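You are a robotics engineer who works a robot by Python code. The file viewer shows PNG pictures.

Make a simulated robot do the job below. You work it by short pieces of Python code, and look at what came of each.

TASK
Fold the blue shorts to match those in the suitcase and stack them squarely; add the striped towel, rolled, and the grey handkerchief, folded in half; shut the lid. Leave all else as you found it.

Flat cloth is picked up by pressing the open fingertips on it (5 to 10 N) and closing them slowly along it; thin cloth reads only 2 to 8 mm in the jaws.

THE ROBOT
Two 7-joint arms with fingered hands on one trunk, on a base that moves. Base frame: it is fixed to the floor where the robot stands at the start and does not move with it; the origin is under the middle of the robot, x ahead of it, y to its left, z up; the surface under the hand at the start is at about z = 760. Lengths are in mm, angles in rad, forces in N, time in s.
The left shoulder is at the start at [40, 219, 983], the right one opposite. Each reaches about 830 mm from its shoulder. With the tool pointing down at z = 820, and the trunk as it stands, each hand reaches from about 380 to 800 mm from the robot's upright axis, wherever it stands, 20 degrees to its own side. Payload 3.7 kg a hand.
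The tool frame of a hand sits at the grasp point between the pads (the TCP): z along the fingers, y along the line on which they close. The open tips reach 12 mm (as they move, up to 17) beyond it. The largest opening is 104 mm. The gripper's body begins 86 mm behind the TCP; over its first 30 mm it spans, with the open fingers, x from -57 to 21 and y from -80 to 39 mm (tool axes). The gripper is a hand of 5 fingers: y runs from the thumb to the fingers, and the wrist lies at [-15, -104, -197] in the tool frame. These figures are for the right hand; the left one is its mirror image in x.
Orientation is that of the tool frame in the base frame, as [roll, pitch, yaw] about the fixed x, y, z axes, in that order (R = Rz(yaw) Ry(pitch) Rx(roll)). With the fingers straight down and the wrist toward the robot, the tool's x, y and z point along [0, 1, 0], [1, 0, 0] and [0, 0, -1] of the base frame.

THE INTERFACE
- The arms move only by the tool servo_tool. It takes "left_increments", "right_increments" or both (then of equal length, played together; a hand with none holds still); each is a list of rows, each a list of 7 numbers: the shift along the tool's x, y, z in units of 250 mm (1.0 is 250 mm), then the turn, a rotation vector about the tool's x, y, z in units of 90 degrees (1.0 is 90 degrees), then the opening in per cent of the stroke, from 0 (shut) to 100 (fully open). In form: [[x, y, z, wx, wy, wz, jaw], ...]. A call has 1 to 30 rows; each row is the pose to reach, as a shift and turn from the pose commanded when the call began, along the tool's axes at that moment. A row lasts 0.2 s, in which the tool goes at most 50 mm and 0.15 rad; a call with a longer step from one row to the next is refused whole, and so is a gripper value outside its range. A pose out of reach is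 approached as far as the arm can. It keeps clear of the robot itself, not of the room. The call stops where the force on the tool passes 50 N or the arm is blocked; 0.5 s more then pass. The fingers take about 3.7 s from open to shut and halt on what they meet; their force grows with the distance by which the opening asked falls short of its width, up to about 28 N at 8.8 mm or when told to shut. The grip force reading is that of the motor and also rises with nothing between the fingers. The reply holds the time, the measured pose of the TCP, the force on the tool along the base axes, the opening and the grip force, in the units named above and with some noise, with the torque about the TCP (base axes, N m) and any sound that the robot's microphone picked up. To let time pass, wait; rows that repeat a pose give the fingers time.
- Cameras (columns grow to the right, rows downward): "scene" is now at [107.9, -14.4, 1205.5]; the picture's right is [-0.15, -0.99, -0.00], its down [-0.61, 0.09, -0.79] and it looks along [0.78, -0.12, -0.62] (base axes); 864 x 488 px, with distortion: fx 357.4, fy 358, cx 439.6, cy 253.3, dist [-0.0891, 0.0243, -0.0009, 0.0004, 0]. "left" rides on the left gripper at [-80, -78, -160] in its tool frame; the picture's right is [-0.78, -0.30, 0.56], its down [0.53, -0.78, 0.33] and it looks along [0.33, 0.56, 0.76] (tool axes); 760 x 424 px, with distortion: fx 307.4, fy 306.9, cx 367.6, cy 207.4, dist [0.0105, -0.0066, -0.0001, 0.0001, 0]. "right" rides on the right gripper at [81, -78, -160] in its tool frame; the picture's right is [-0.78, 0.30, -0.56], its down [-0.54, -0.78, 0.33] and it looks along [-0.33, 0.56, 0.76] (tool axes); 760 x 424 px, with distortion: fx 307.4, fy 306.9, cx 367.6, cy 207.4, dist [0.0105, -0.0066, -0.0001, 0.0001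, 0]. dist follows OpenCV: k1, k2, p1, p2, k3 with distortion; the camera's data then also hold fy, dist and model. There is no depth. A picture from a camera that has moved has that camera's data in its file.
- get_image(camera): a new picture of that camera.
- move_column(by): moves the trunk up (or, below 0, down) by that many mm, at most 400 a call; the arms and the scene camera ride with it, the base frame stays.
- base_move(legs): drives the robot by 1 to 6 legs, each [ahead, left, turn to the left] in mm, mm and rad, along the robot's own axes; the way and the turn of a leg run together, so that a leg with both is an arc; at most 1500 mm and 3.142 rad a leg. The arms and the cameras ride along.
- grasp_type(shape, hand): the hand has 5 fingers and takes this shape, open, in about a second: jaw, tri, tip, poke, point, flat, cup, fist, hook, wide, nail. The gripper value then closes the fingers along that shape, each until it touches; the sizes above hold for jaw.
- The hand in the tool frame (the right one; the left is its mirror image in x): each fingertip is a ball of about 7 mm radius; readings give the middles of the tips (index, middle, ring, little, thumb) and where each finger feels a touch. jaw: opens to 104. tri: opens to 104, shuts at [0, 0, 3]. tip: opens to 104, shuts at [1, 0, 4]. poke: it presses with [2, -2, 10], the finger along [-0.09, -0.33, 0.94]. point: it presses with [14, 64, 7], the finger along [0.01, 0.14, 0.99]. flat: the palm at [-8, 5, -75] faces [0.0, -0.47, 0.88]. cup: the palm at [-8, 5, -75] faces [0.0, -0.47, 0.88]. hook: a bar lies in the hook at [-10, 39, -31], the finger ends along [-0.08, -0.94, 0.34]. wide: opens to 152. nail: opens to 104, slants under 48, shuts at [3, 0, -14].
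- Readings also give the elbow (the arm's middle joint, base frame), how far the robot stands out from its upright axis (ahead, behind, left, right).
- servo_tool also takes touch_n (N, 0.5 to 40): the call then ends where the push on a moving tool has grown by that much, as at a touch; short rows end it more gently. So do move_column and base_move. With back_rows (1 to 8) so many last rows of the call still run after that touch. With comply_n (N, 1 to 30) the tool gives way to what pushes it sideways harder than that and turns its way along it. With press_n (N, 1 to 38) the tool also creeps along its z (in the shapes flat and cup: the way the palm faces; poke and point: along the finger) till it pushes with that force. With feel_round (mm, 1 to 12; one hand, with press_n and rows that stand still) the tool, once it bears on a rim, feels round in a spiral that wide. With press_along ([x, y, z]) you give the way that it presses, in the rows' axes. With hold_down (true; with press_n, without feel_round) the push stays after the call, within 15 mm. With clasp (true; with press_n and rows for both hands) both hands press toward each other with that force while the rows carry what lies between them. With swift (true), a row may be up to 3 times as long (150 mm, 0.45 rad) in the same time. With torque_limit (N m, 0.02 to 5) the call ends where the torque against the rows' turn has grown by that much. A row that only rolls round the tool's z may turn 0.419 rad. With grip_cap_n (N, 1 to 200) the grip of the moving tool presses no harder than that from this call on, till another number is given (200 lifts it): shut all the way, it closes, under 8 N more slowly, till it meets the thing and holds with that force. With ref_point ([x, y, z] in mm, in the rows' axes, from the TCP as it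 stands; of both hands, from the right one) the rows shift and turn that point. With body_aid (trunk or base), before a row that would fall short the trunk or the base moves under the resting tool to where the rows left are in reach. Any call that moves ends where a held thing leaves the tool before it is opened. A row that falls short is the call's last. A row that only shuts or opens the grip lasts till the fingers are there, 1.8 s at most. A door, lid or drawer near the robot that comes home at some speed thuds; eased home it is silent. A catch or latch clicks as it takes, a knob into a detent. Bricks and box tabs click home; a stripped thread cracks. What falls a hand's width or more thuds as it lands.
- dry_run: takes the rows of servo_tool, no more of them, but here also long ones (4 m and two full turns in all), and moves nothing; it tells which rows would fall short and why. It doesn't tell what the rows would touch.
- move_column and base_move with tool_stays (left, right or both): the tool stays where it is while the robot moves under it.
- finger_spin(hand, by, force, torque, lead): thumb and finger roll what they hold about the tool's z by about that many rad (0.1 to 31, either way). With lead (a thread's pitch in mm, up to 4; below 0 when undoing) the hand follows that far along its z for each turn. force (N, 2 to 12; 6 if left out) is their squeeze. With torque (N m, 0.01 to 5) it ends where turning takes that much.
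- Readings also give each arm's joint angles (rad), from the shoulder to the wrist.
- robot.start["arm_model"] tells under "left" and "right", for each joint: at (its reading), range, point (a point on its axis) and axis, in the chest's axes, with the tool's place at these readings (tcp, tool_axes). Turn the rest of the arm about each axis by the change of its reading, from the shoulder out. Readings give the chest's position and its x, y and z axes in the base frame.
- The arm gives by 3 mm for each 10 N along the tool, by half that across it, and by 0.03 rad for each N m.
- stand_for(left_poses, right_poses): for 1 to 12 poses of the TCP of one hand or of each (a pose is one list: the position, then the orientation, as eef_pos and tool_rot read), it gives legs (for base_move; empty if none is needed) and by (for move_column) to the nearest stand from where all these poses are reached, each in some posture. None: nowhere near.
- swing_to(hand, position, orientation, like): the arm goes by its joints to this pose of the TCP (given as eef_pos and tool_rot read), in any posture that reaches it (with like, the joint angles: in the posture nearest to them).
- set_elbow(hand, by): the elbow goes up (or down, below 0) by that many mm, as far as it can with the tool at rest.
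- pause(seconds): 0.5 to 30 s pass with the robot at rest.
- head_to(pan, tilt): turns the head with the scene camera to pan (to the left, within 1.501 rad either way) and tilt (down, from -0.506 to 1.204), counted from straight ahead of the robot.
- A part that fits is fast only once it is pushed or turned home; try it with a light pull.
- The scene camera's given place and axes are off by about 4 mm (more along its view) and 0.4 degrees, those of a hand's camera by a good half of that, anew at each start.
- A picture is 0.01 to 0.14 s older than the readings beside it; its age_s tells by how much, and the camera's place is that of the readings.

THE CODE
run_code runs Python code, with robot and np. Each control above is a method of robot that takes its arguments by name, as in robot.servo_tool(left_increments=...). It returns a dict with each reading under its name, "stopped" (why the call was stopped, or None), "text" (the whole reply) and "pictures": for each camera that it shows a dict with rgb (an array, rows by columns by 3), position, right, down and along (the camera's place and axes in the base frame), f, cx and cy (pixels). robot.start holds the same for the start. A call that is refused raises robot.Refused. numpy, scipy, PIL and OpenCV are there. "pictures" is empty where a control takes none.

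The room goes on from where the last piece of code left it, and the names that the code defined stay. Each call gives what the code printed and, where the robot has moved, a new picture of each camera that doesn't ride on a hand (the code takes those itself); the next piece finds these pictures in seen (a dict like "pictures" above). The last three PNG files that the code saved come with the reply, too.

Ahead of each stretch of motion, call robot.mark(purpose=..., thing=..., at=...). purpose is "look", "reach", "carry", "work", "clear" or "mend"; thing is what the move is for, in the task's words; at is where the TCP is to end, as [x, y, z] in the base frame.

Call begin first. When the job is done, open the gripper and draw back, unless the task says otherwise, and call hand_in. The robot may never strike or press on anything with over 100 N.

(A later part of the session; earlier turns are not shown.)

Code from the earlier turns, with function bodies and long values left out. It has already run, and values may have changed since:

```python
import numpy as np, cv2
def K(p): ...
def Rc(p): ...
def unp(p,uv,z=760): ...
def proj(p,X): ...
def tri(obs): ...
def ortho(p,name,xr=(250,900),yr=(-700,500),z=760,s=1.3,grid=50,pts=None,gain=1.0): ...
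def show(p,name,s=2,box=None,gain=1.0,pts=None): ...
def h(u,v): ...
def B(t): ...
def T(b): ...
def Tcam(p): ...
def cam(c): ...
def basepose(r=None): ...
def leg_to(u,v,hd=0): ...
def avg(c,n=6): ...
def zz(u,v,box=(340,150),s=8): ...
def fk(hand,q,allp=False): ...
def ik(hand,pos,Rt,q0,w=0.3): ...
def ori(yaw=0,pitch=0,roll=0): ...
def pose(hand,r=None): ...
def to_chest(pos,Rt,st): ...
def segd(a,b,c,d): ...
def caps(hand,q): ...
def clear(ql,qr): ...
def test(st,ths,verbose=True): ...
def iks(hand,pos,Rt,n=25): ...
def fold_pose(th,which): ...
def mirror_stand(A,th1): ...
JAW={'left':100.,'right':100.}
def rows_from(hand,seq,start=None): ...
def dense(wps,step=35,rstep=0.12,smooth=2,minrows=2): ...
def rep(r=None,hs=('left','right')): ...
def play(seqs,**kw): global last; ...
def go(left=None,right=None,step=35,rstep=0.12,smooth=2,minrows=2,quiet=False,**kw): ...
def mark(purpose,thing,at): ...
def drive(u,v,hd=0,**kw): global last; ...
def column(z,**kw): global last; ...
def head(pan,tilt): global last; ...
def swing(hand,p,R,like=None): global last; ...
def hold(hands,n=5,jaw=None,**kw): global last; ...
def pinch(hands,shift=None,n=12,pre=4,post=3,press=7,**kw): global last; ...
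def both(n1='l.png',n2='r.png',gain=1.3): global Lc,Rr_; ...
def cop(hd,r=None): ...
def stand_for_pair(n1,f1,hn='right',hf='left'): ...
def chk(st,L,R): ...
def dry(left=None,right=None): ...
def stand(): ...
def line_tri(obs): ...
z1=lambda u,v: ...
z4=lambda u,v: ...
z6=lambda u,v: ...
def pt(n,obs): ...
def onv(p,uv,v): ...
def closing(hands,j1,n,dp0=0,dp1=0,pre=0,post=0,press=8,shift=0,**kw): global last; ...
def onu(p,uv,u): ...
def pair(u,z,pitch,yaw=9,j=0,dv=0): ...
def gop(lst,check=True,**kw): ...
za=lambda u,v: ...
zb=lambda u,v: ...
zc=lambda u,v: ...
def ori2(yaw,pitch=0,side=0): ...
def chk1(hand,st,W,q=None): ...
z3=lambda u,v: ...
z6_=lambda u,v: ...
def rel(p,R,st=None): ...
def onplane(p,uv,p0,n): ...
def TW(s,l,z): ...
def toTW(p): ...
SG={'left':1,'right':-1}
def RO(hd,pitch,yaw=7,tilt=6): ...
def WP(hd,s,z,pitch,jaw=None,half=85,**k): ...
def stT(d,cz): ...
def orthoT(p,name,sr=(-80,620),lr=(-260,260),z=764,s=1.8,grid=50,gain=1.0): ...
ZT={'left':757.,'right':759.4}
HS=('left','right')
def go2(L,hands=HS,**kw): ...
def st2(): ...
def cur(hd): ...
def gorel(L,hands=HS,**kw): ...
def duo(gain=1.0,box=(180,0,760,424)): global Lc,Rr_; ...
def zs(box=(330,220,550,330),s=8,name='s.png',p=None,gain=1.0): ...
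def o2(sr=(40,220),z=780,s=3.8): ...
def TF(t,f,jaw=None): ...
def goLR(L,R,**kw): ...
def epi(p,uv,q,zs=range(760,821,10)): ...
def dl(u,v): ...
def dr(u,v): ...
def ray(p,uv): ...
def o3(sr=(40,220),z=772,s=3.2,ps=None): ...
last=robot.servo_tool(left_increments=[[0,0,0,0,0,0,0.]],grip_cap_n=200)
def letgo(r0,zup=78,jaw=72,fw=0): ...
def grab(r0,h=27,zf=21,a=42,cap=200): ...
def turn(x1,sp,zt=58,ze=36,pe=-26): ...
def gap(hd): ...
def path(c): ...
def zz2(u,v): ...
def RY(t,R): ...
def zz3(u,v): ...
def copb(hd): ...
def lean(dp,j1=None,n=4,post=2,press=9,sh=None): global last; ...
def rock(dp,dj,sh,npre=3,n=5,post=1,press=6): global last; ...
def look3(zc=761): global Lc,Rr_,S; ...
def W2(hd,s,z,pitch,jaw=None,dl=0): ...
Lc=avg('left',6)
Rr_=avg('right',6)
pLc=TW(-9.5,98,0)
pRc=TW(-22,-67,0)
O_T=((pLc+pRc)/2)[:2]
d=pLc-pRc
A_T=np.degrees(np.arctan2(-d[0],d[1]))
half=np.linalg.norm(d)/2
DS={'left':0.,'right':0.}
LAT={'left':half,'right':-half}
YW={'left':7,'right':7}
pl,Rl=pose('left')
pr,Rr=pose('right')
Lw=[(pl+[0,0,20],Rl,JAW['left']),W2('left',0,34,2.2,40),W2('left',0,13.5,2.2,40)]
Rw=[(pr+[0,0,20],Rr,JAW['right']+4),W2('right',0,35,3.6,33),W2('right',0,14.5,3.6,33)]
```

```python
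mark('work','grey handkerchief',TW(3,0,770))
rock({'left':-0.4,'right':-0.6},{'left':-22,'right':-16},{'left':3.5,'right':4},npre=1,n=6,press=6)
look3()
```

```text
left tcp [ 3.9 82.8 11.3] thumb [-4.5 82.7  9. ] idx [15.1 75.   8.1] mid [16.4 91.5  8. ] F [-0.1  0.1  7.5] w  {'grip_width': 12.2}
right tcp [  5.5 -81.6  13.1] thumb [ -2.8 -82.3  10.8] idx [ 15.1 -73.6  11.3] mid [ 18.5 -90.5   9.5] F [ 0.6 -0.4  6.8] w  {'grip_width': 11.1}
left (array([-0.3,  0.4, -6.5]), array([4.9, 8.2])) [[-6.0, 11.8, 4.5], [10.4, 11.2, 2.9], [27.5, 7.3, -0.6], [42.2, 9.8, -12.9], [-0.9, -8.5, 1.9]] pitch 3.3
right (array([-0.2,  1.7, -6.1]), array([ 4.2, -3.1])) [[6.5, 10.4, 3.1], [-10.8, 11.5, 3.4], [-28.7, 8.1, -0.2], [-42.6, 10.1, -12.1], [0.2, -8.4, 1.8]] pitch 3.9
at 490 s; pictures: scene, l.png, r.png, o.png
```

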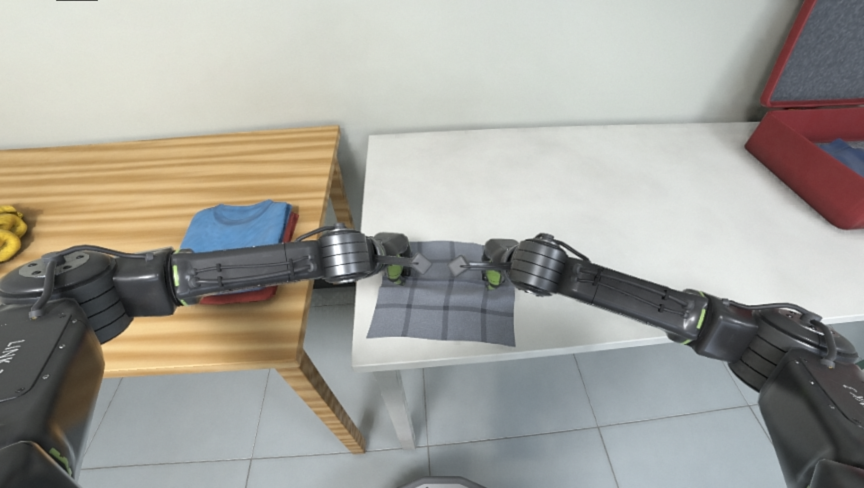

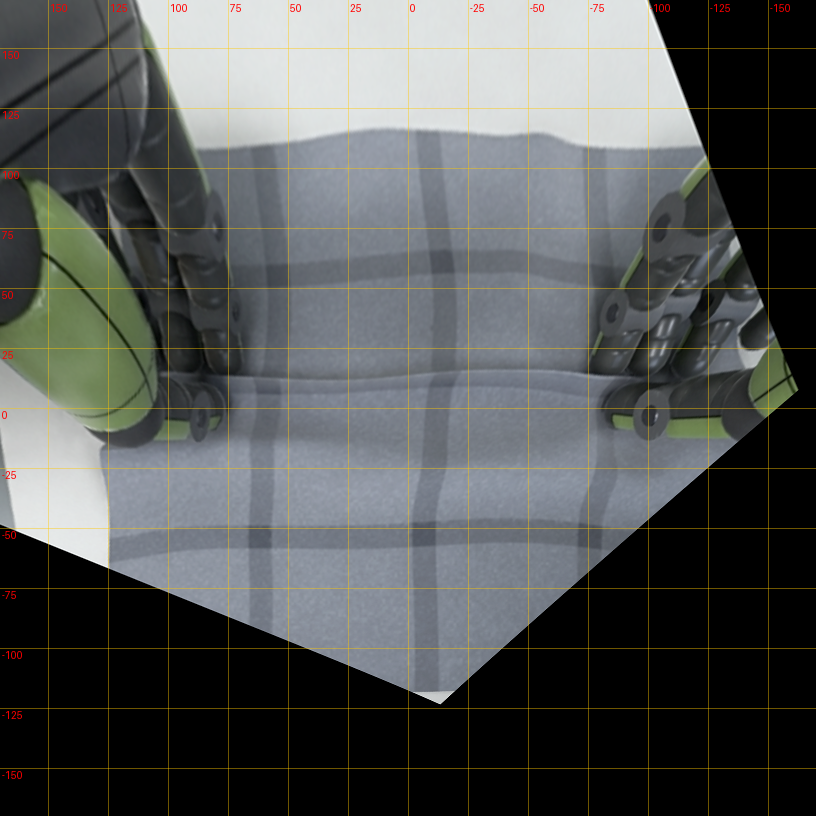

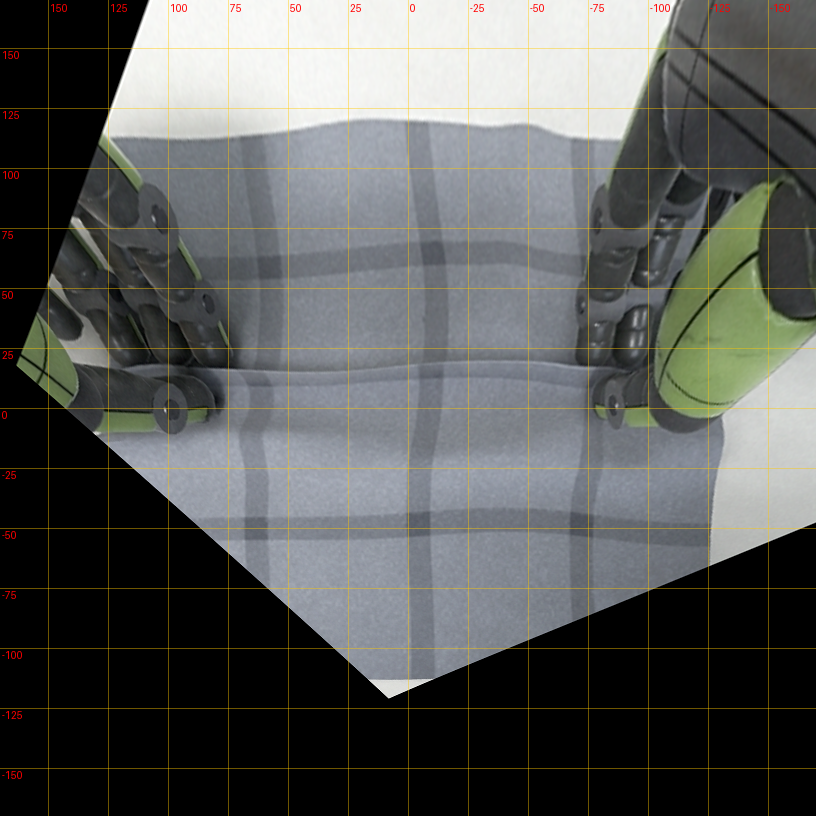

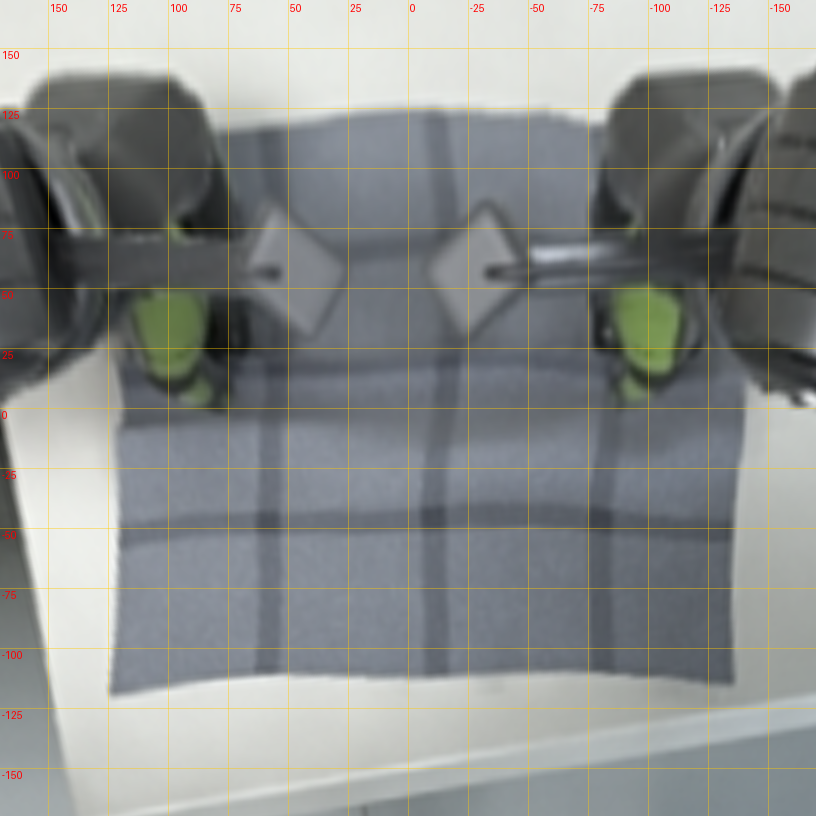

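```python
mark('work','grey handkerchief',TW(5,0,770))
rock({'left':-1.5,'right':-1.5},{'left':-JAW['left'],'right':-JAW['right']},{'left':0,'right':0},npre=1,n=3,post=3,press=5)
JAW['left']=JAW['right']=0
mark('carry','grey handkerchief',TW(5,0,825))
go2([(5,40,0,0),(5,65,-1,0)],step=10)
Lc=avg('left',3); Rr_=avg('right',3)
show(Lc,'l.png',2,gain=1.4); show(Rr_,'r.png',2,gain=1.4)
```

```text
left tcp [ 3.4 81.8 11.2] thumb [ 1.4 80.8 11.3] idx [11.4 73.2  8.2] mid [ 9.  93.5  9. ] F [-1.  -3.   6.2] w  {'grip_width': 0.3, 'touch': [[-4.3, 9.7, 11.0], None, None, None, None]}
right tcp [  4.3 -80.5  13.2] thumb [  5.  -79.7  14.1] idx [  6.2 -65.9  12.4] mid [ 14.9 -89.4   9.5] F [-0.5  2.4  6.2] w  {'grip_width': 2.7}
left (array([-3.3,  0.2, -4.9]), array([18.8, 22.1])) [[-7.2, 8.9, 4.0], [12.5, 4.1, 1.1], [27.0, 2.3, 0.0], [43.3, 4.0, -11.8], [-1.2, -1.8, 0.0]] pitch 1.7
right (array([ 2.5,  0.3, -5.4]), array([ 0.9, -1.3])) [[14.0, 3.7, 2.3], [-10.6, 9.3, 3.1], [-27.9, 3.8, -0.4], [-43.2, 7.1, -12.2], [0.7, 0.9, -0.8]] pitch 2.5
left tcp [ 4.2 81.  61.8] thumb [ 4.4 80.1 62. ] idx [12.1 73.9 57.5] mid [ 9.8 92.7 59.3] F [-1.8 -6.6  0.5] w  {'grip_width': 0.0}
right tcp [  4.5 -81.8  61.3] thumb [  6.6 -85.6  61.8] idx [  9.1 -76.7  59.4] mid [ 15.9 -91.6  55.6] F [0.9 6.7 0.1] w  {'grip_width': 2.7}
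at 495 s; pictures: scene, l.png, r.png
```

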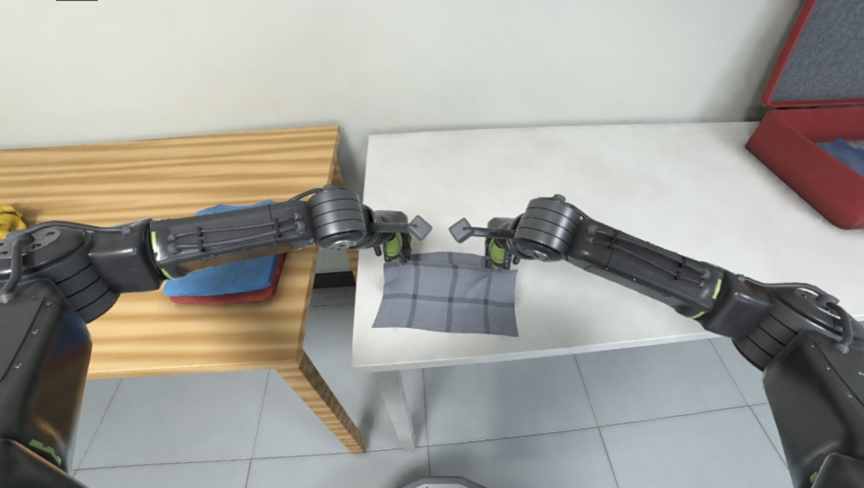

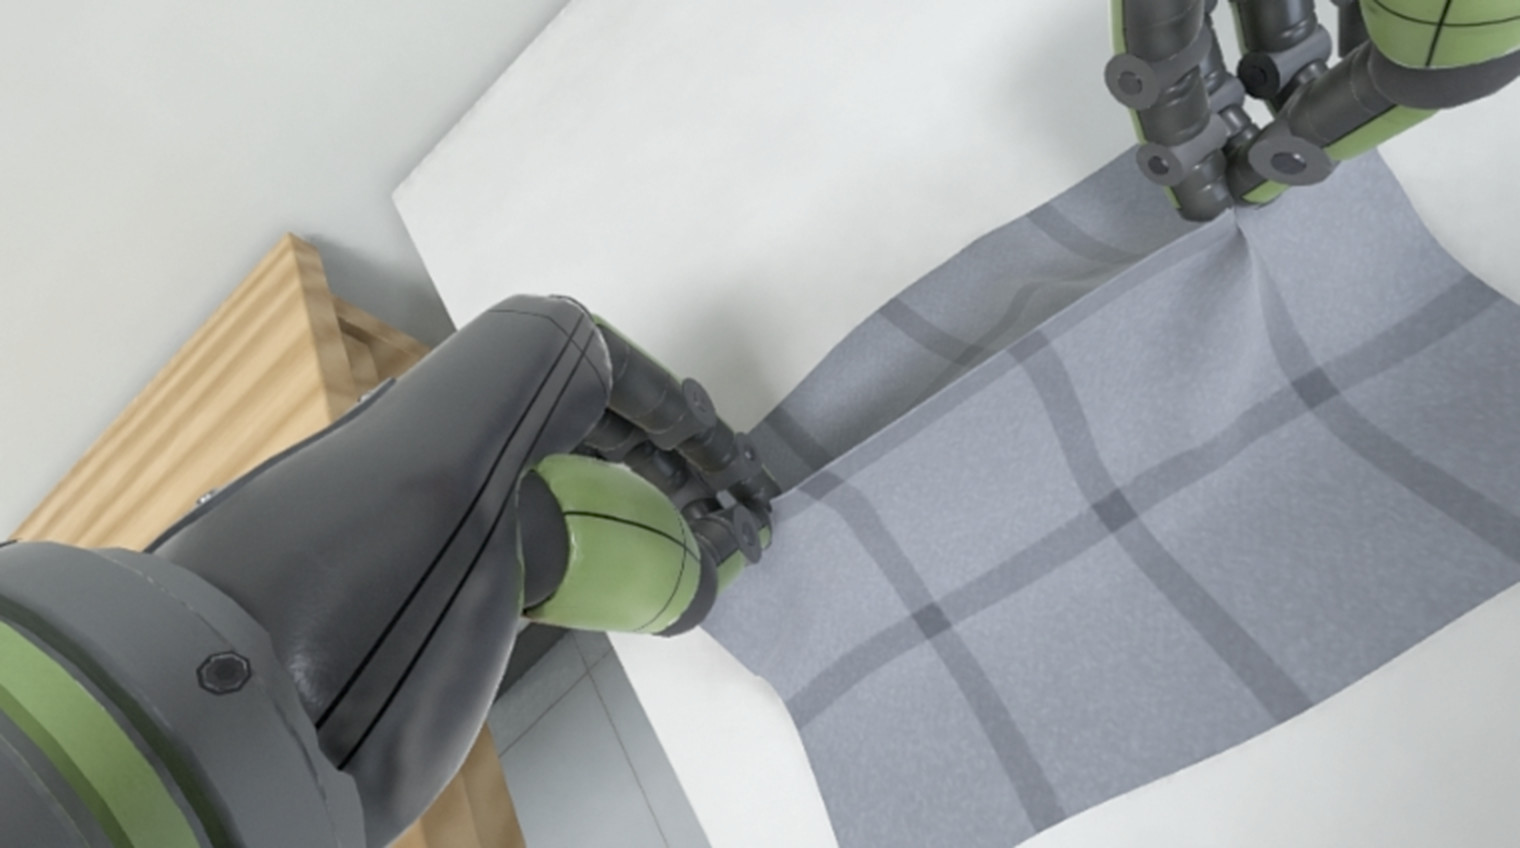

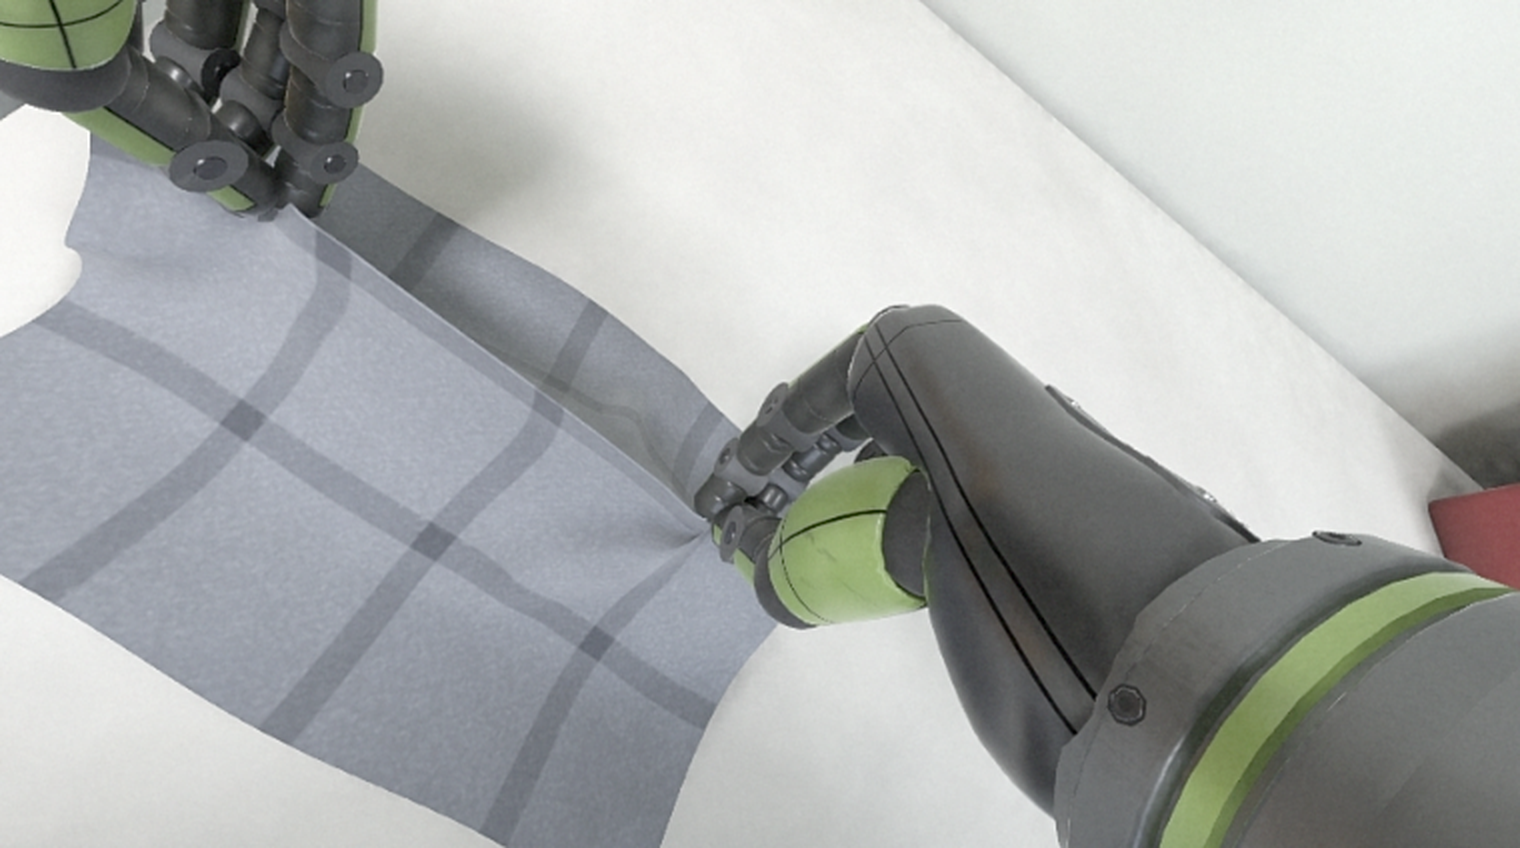

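```python
def W2(hd,s,z,pitch,jaw=None,dl=0):
    return (TW(s+DS[hd],LAT[hd]+SG[hd]*dl,ZT[hd]+z),RO(hd,pitch,YW[hd],TILT),jaw)
TILT=7.5; LAT={'left':80.3,'right':-80.3}
w1={hd:[W2(hd,5,85,0,0),W2(hd,5,170,0,0)] for hd in HS}
u0,v0,h0,cz=stand(); A_T=h0; O_T=np.array([u0,v0])+520*np.array([np.cos(np.radians(h0)),np.sin(np.radians(h0))])
for hd in HS: w1[hd].append(W2(hd,0,292,3,0))
chk(stand(),w1['left'],w1['right'])
if dry(**w1):
    mark('carry','grey handkerchief',TW(0,0,1050))
    go(**w1,step=22,quiet=True); st2()
    Lc=avg('left',3); Rr_=avg('right',3); S=avg('scene',3)
    show(Lc,'l.png',2,gain=1.4); show(S,'s.png',2)
```

```text
err 0.0 0.0 clear 12 L [ 517.35   76.75 -275.7 ] R [ 504.37  -83.33 -273.3 ] ql [ 1.36  0.67 -1.58  1.85  0.82 -1.06  1.2 ] qr [ 1.05  0.63 -1.21  1.93  0.64 -1.37  1.2 ]
err 0.0 0.0 clear 12 L [ 517.35   76.75 -190.7 ] R [ 504.37  -83.33 -188.3 ] ql [ 1.51  0.68 -1.5   1.89  1.02 -1.18  1.14] qr [ 1.21  0.62 -1.12  1.97  0.81 -1.53  1.17]
err 0.0 0.0 clear 12 L [520.   80.3 -68.7] R [520.  -80.3 -66.3] ql [ 1.73  0.65 -1.38  1.86  1.19 -1.38  1.15] qr [ 1.44  0.56 -1.    1.86  1.01 -1.63  1.02]
every row is in reach
left tcp [  1.4  80.2 292.8] thumb [  1.5  80.7 293.1] idx [  9.5  73.1 289.2] mid [  5.7  91.7 289.9] F [-0.7 -2.3  0.3] w  {'grip_width': 0.0}
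right tcp [  0.1 -80.8 291.7] thumb [  2.1 -84.7 292.2] idx [  4.9 -75.7 290.3] mid [ 11.8 -90.9 287.5] F [ 0.3  1.9 -0.1] w  {'grip_width': 2.4}
at 498 s; pictures: scene, l.png, s.png
```

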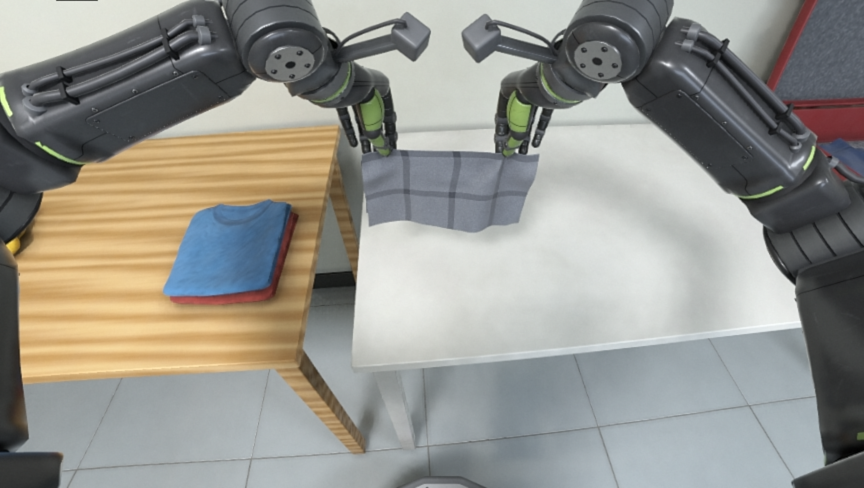

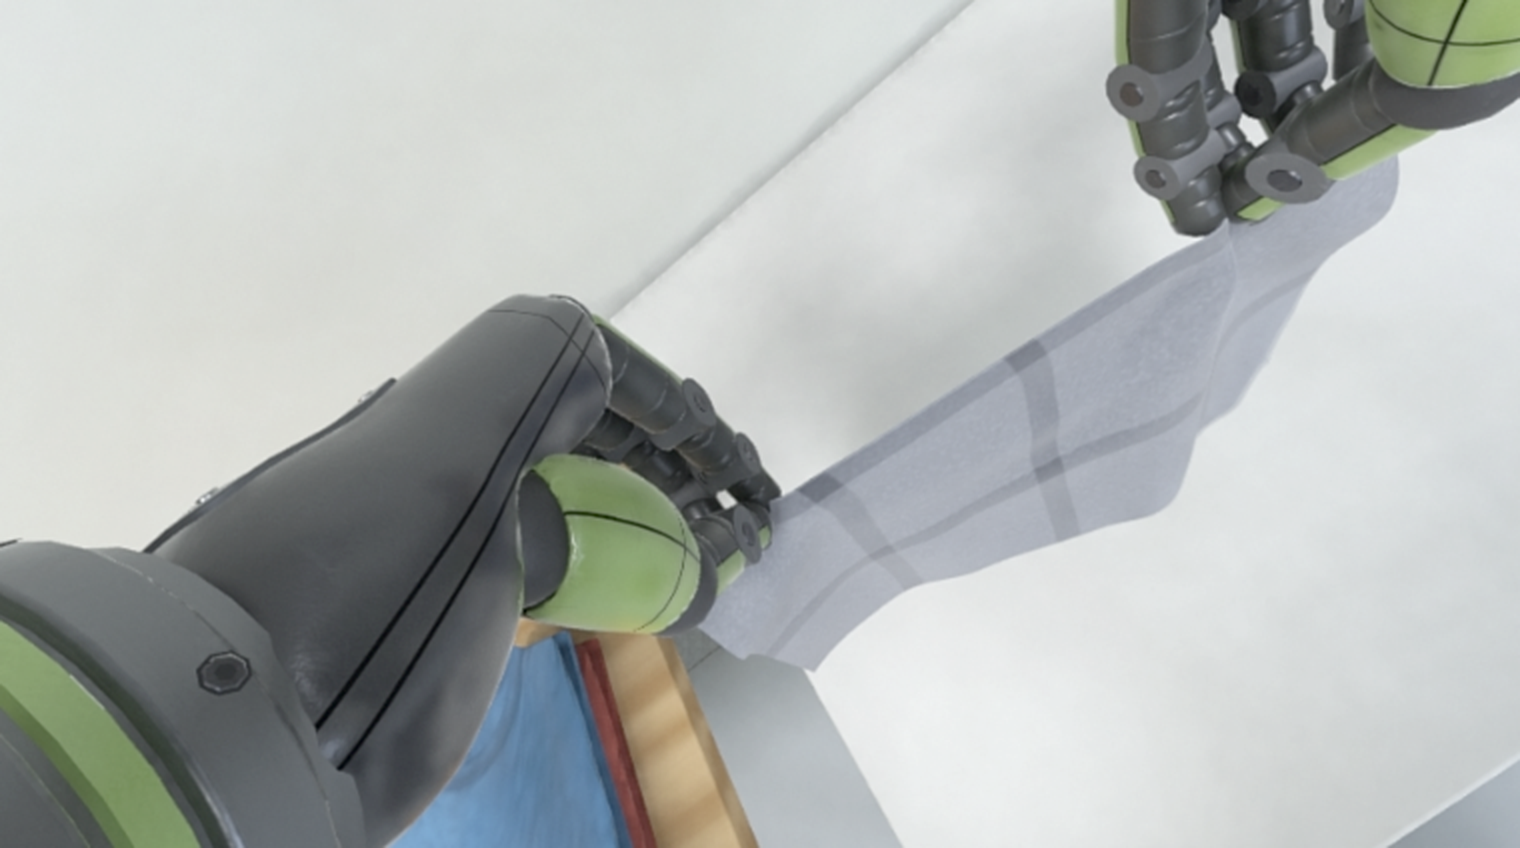

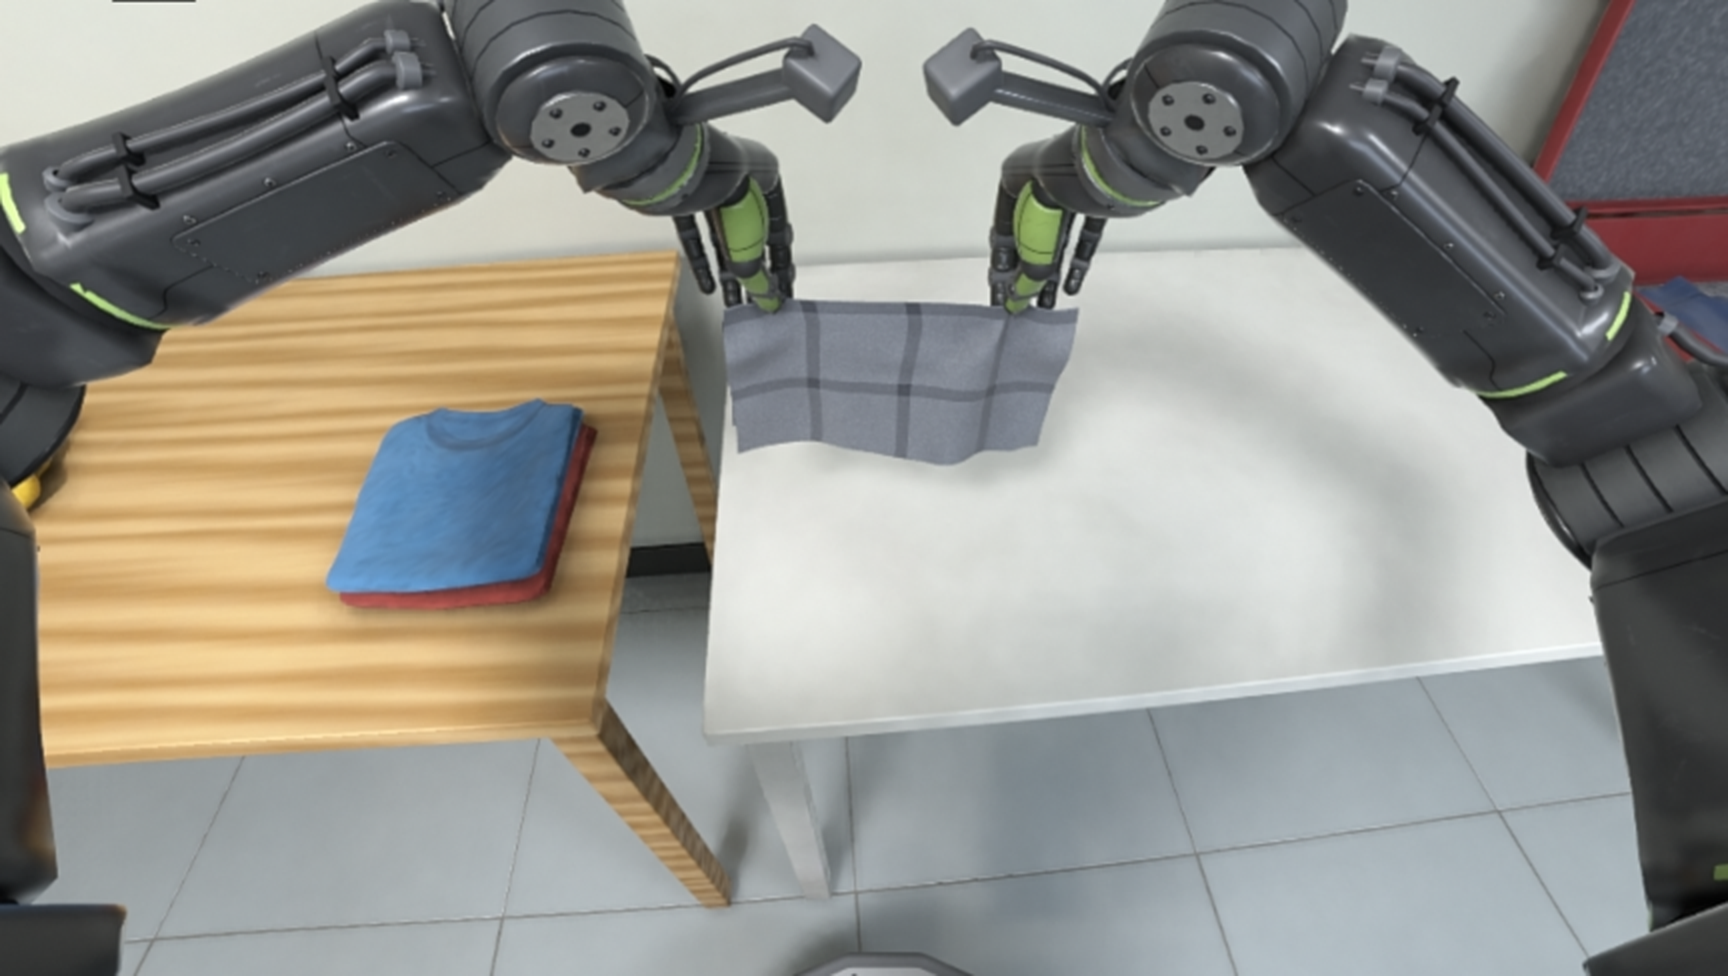

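```python
mark('carry','grey handkerchief',[680,-645,1050])
drive(160,-640,0)
u0,v0,h0,cz=stand(); A_T=0.0; O_T=np.array([740.,-647.])
st2()
S=avg('scene',4); show(S,'s.png',2)
ortho(S,'o.png',(520,960),(-1060,-440),803,1.8,50)
Lc=avg('left',3); ortho(Lc,'l.png',(520,960),(-1060,-440),803,1.8,50,gain=1.3)
```

```text
base 158.7 -640.1 -0.0 None
left tcp [-59.7  88.6 293.1] thumb [-59.6  87.4 293.1] idx [-51.5  81.4 289.5] mid [-55.3 100.  290.2] F [-0.5 -2.8  0.5] w  {'grip_width': 0.0}
right tcp [-60.5 -73.4 292.3] thumb [-58.5 -77.3 292.8] idx [-55.8 -68.3 290.9] mid [-48.9 -83.6 288.1] F [-0.4  2.2 -0.1] w  {'grip_width': 2.4}
at 505 s; pictures: scene, s.png, o.png, l.png
```

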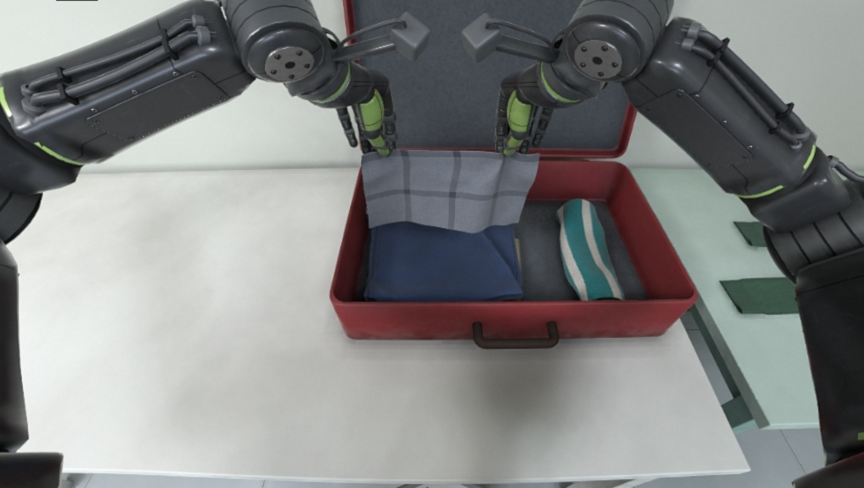

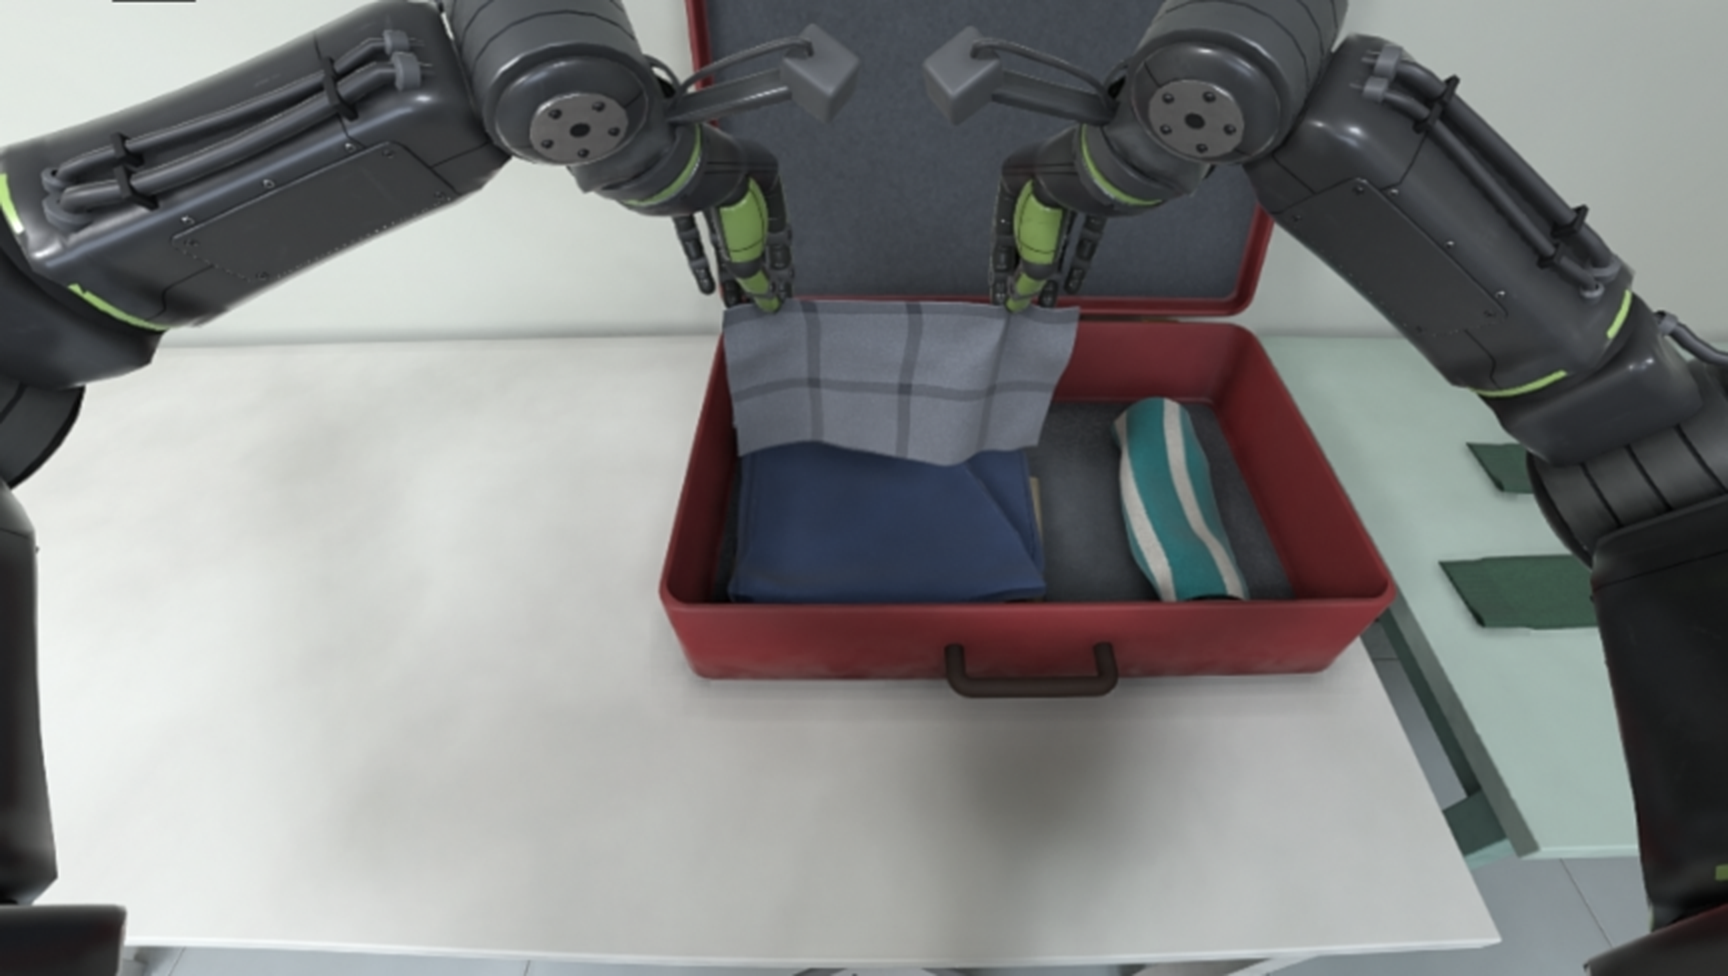

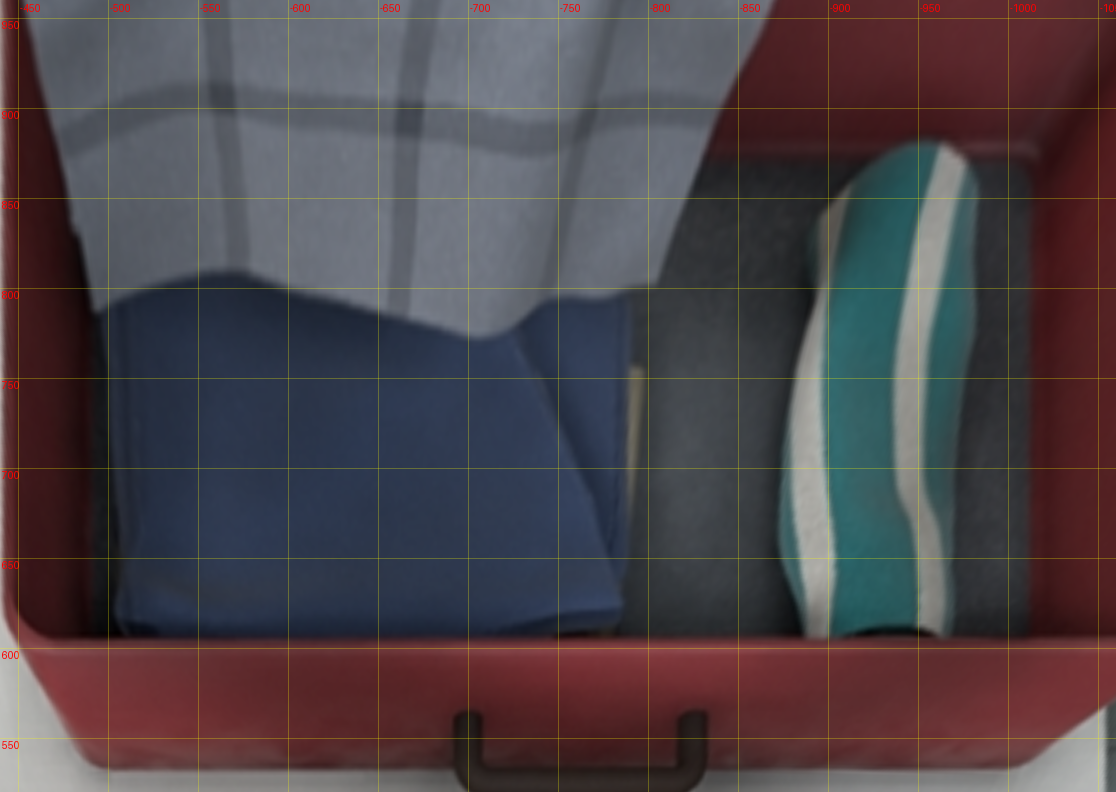

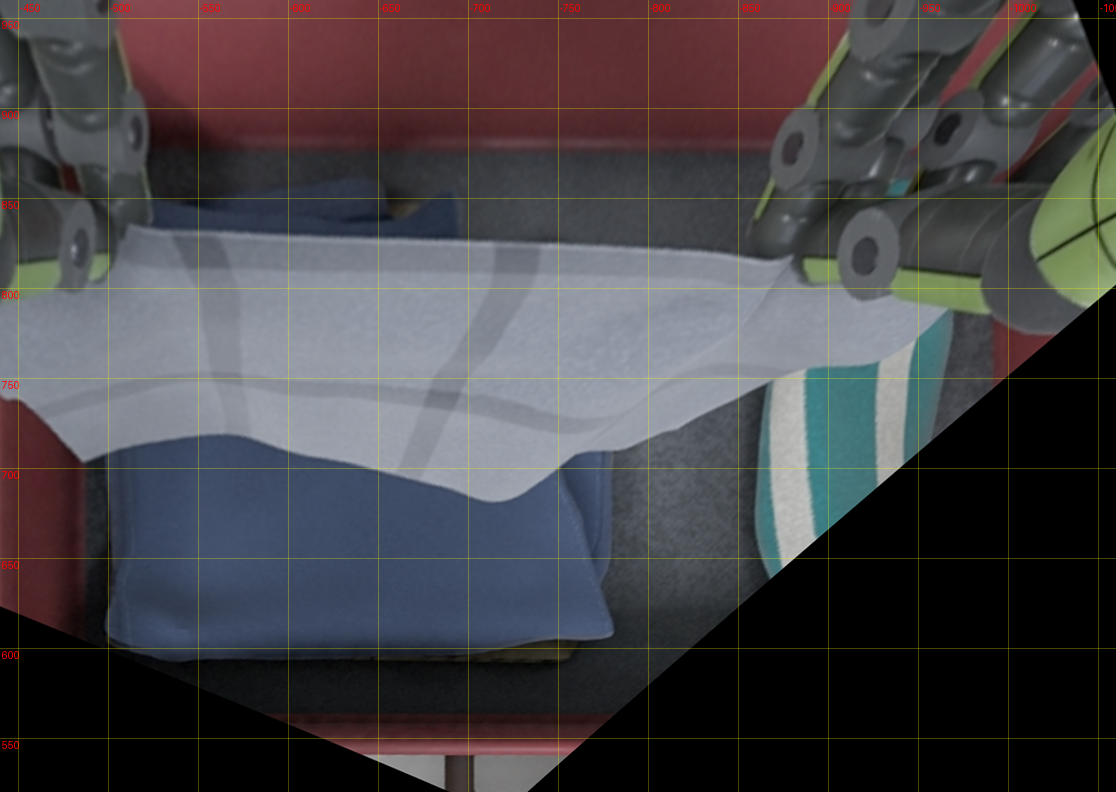

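```python
O_T=np.array([0.,-641.]); ZT0=dict(ZT); ZT={'left':-0.5,'right':1.5}
La=[(800,1000,8,0),(848,966,10,0),(846,952,10,0)]
Lb=[(825,935,10,0),(770,882,10,0)]
w={hd:[W2(hd,*x) for x in La+Lb+[(705,845,12,0),(678,834,12,0)]] for hd in HS}
chk(stand(),w['left'],w['right'])
if dry(**w):
    mark('carry','grey handkerchief',[770,-641,882])
    go2(La+Lb,step=18)
    Lc=avg('left',3); Rr_=avg('right',3); S=avg('scene',3)
    show(Lc,'l.png',2,gain=1.4); show(Rr_,'r.png',2,gain=1.4); show(S,'s.png',2)
```

```text
err 0.0 0.0 clear 12 L [ 641.29   79.78 -118.2 ] R [ 641.4   -80.82 -116.2 ] ql [ 1.62  0.5  -1.46  1.43  1.05 -1.1   0.94] qr [ 1.39  0.44 -1.09  1.44  0.86 -1.29  0.79]
err 0.0 0.0 clear 12 L [ 689.29   79.81 -152.2 ] R [ 689.4   -80.79 -150.2 ] ql [ 1.56  0.41 -1.48  1.21  1.02 -0.95  0.85] qr [ 1.36  0.36 -1.11  1.21  0.82 -1.11  0.7 ]
err 0.0 0.0 clear 12 L [ 687.29   79.81 -166.2 ] R [ 687.4   -80.79 -164.2 ] ql [ 1.53  0.42 -1.49  1.23  1.   -0.94  0.87] qr [ 1.33  0.37 -1.12  1.23  0.8  -1.1   0.71]
err 0.0 0.0 clear 12 L [ 666.29   79.79 -183.2 ] R [ 666.4   -80.81 -181.2 ] ql [ 1.5   0.47 -1.5   1.35  0.93 -0.95  0.97] qr [ 1.28  0.42 -1.13  1.35  0.76 -1.11  0.79]
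err 0.0 0.0 clear 12 L [ 611.29   79.76 -236.2 ] R [ 611.4   -80.84 -234.2 ] ql [ 1.39  0.57 -1.53  1.61  0.72 -0.99  1.17] qr [ 1.14  0.53 -1.16  1.61  0.62 -1.14  0.95]
err 0.0 0.0 clear 12 L [ 546.29   79.71 -273.2 ] R [ 546.4   -80.89 -271.2 ] ql [ 1.27  0.66 -1.55  1.88  0.48 -1.08  1.37] qr [ 0.99  0.63 -1.18  1.88  0.43 -1.18  1.12]
err 0.0 0.0 clear 12 L [ 519.29   79.7  -284.2 ] R [ 519.4  -80.9 -282.2] ql [ 1.23  0.69 -1.56  1.97  0.41 -1.13  1.43] qr [ 0.94  0.66 -1.2   1.97  0.37 -1.22  1.17]
every row is in reach
left tcp [769.6  79.3 881.5] thumb [769.7  78.2 881.6] idx [778.1  72.1 878.9] mid [774.5  90.7 879. ] F [-0.8 -1.8  0.7] w  {'grip_width': 0.0}
right tcp [770.1 -80.5 881.6] thumb [772.1 -84.4 882.3] idx [775.  -75.4 880.8] mid [782.2 -90.6 878.8] F [0.3 1.9 0.4] w  {'grip_width': 2.2}
at 510 s; pictures: scene, l.png, r.png, s.png
```

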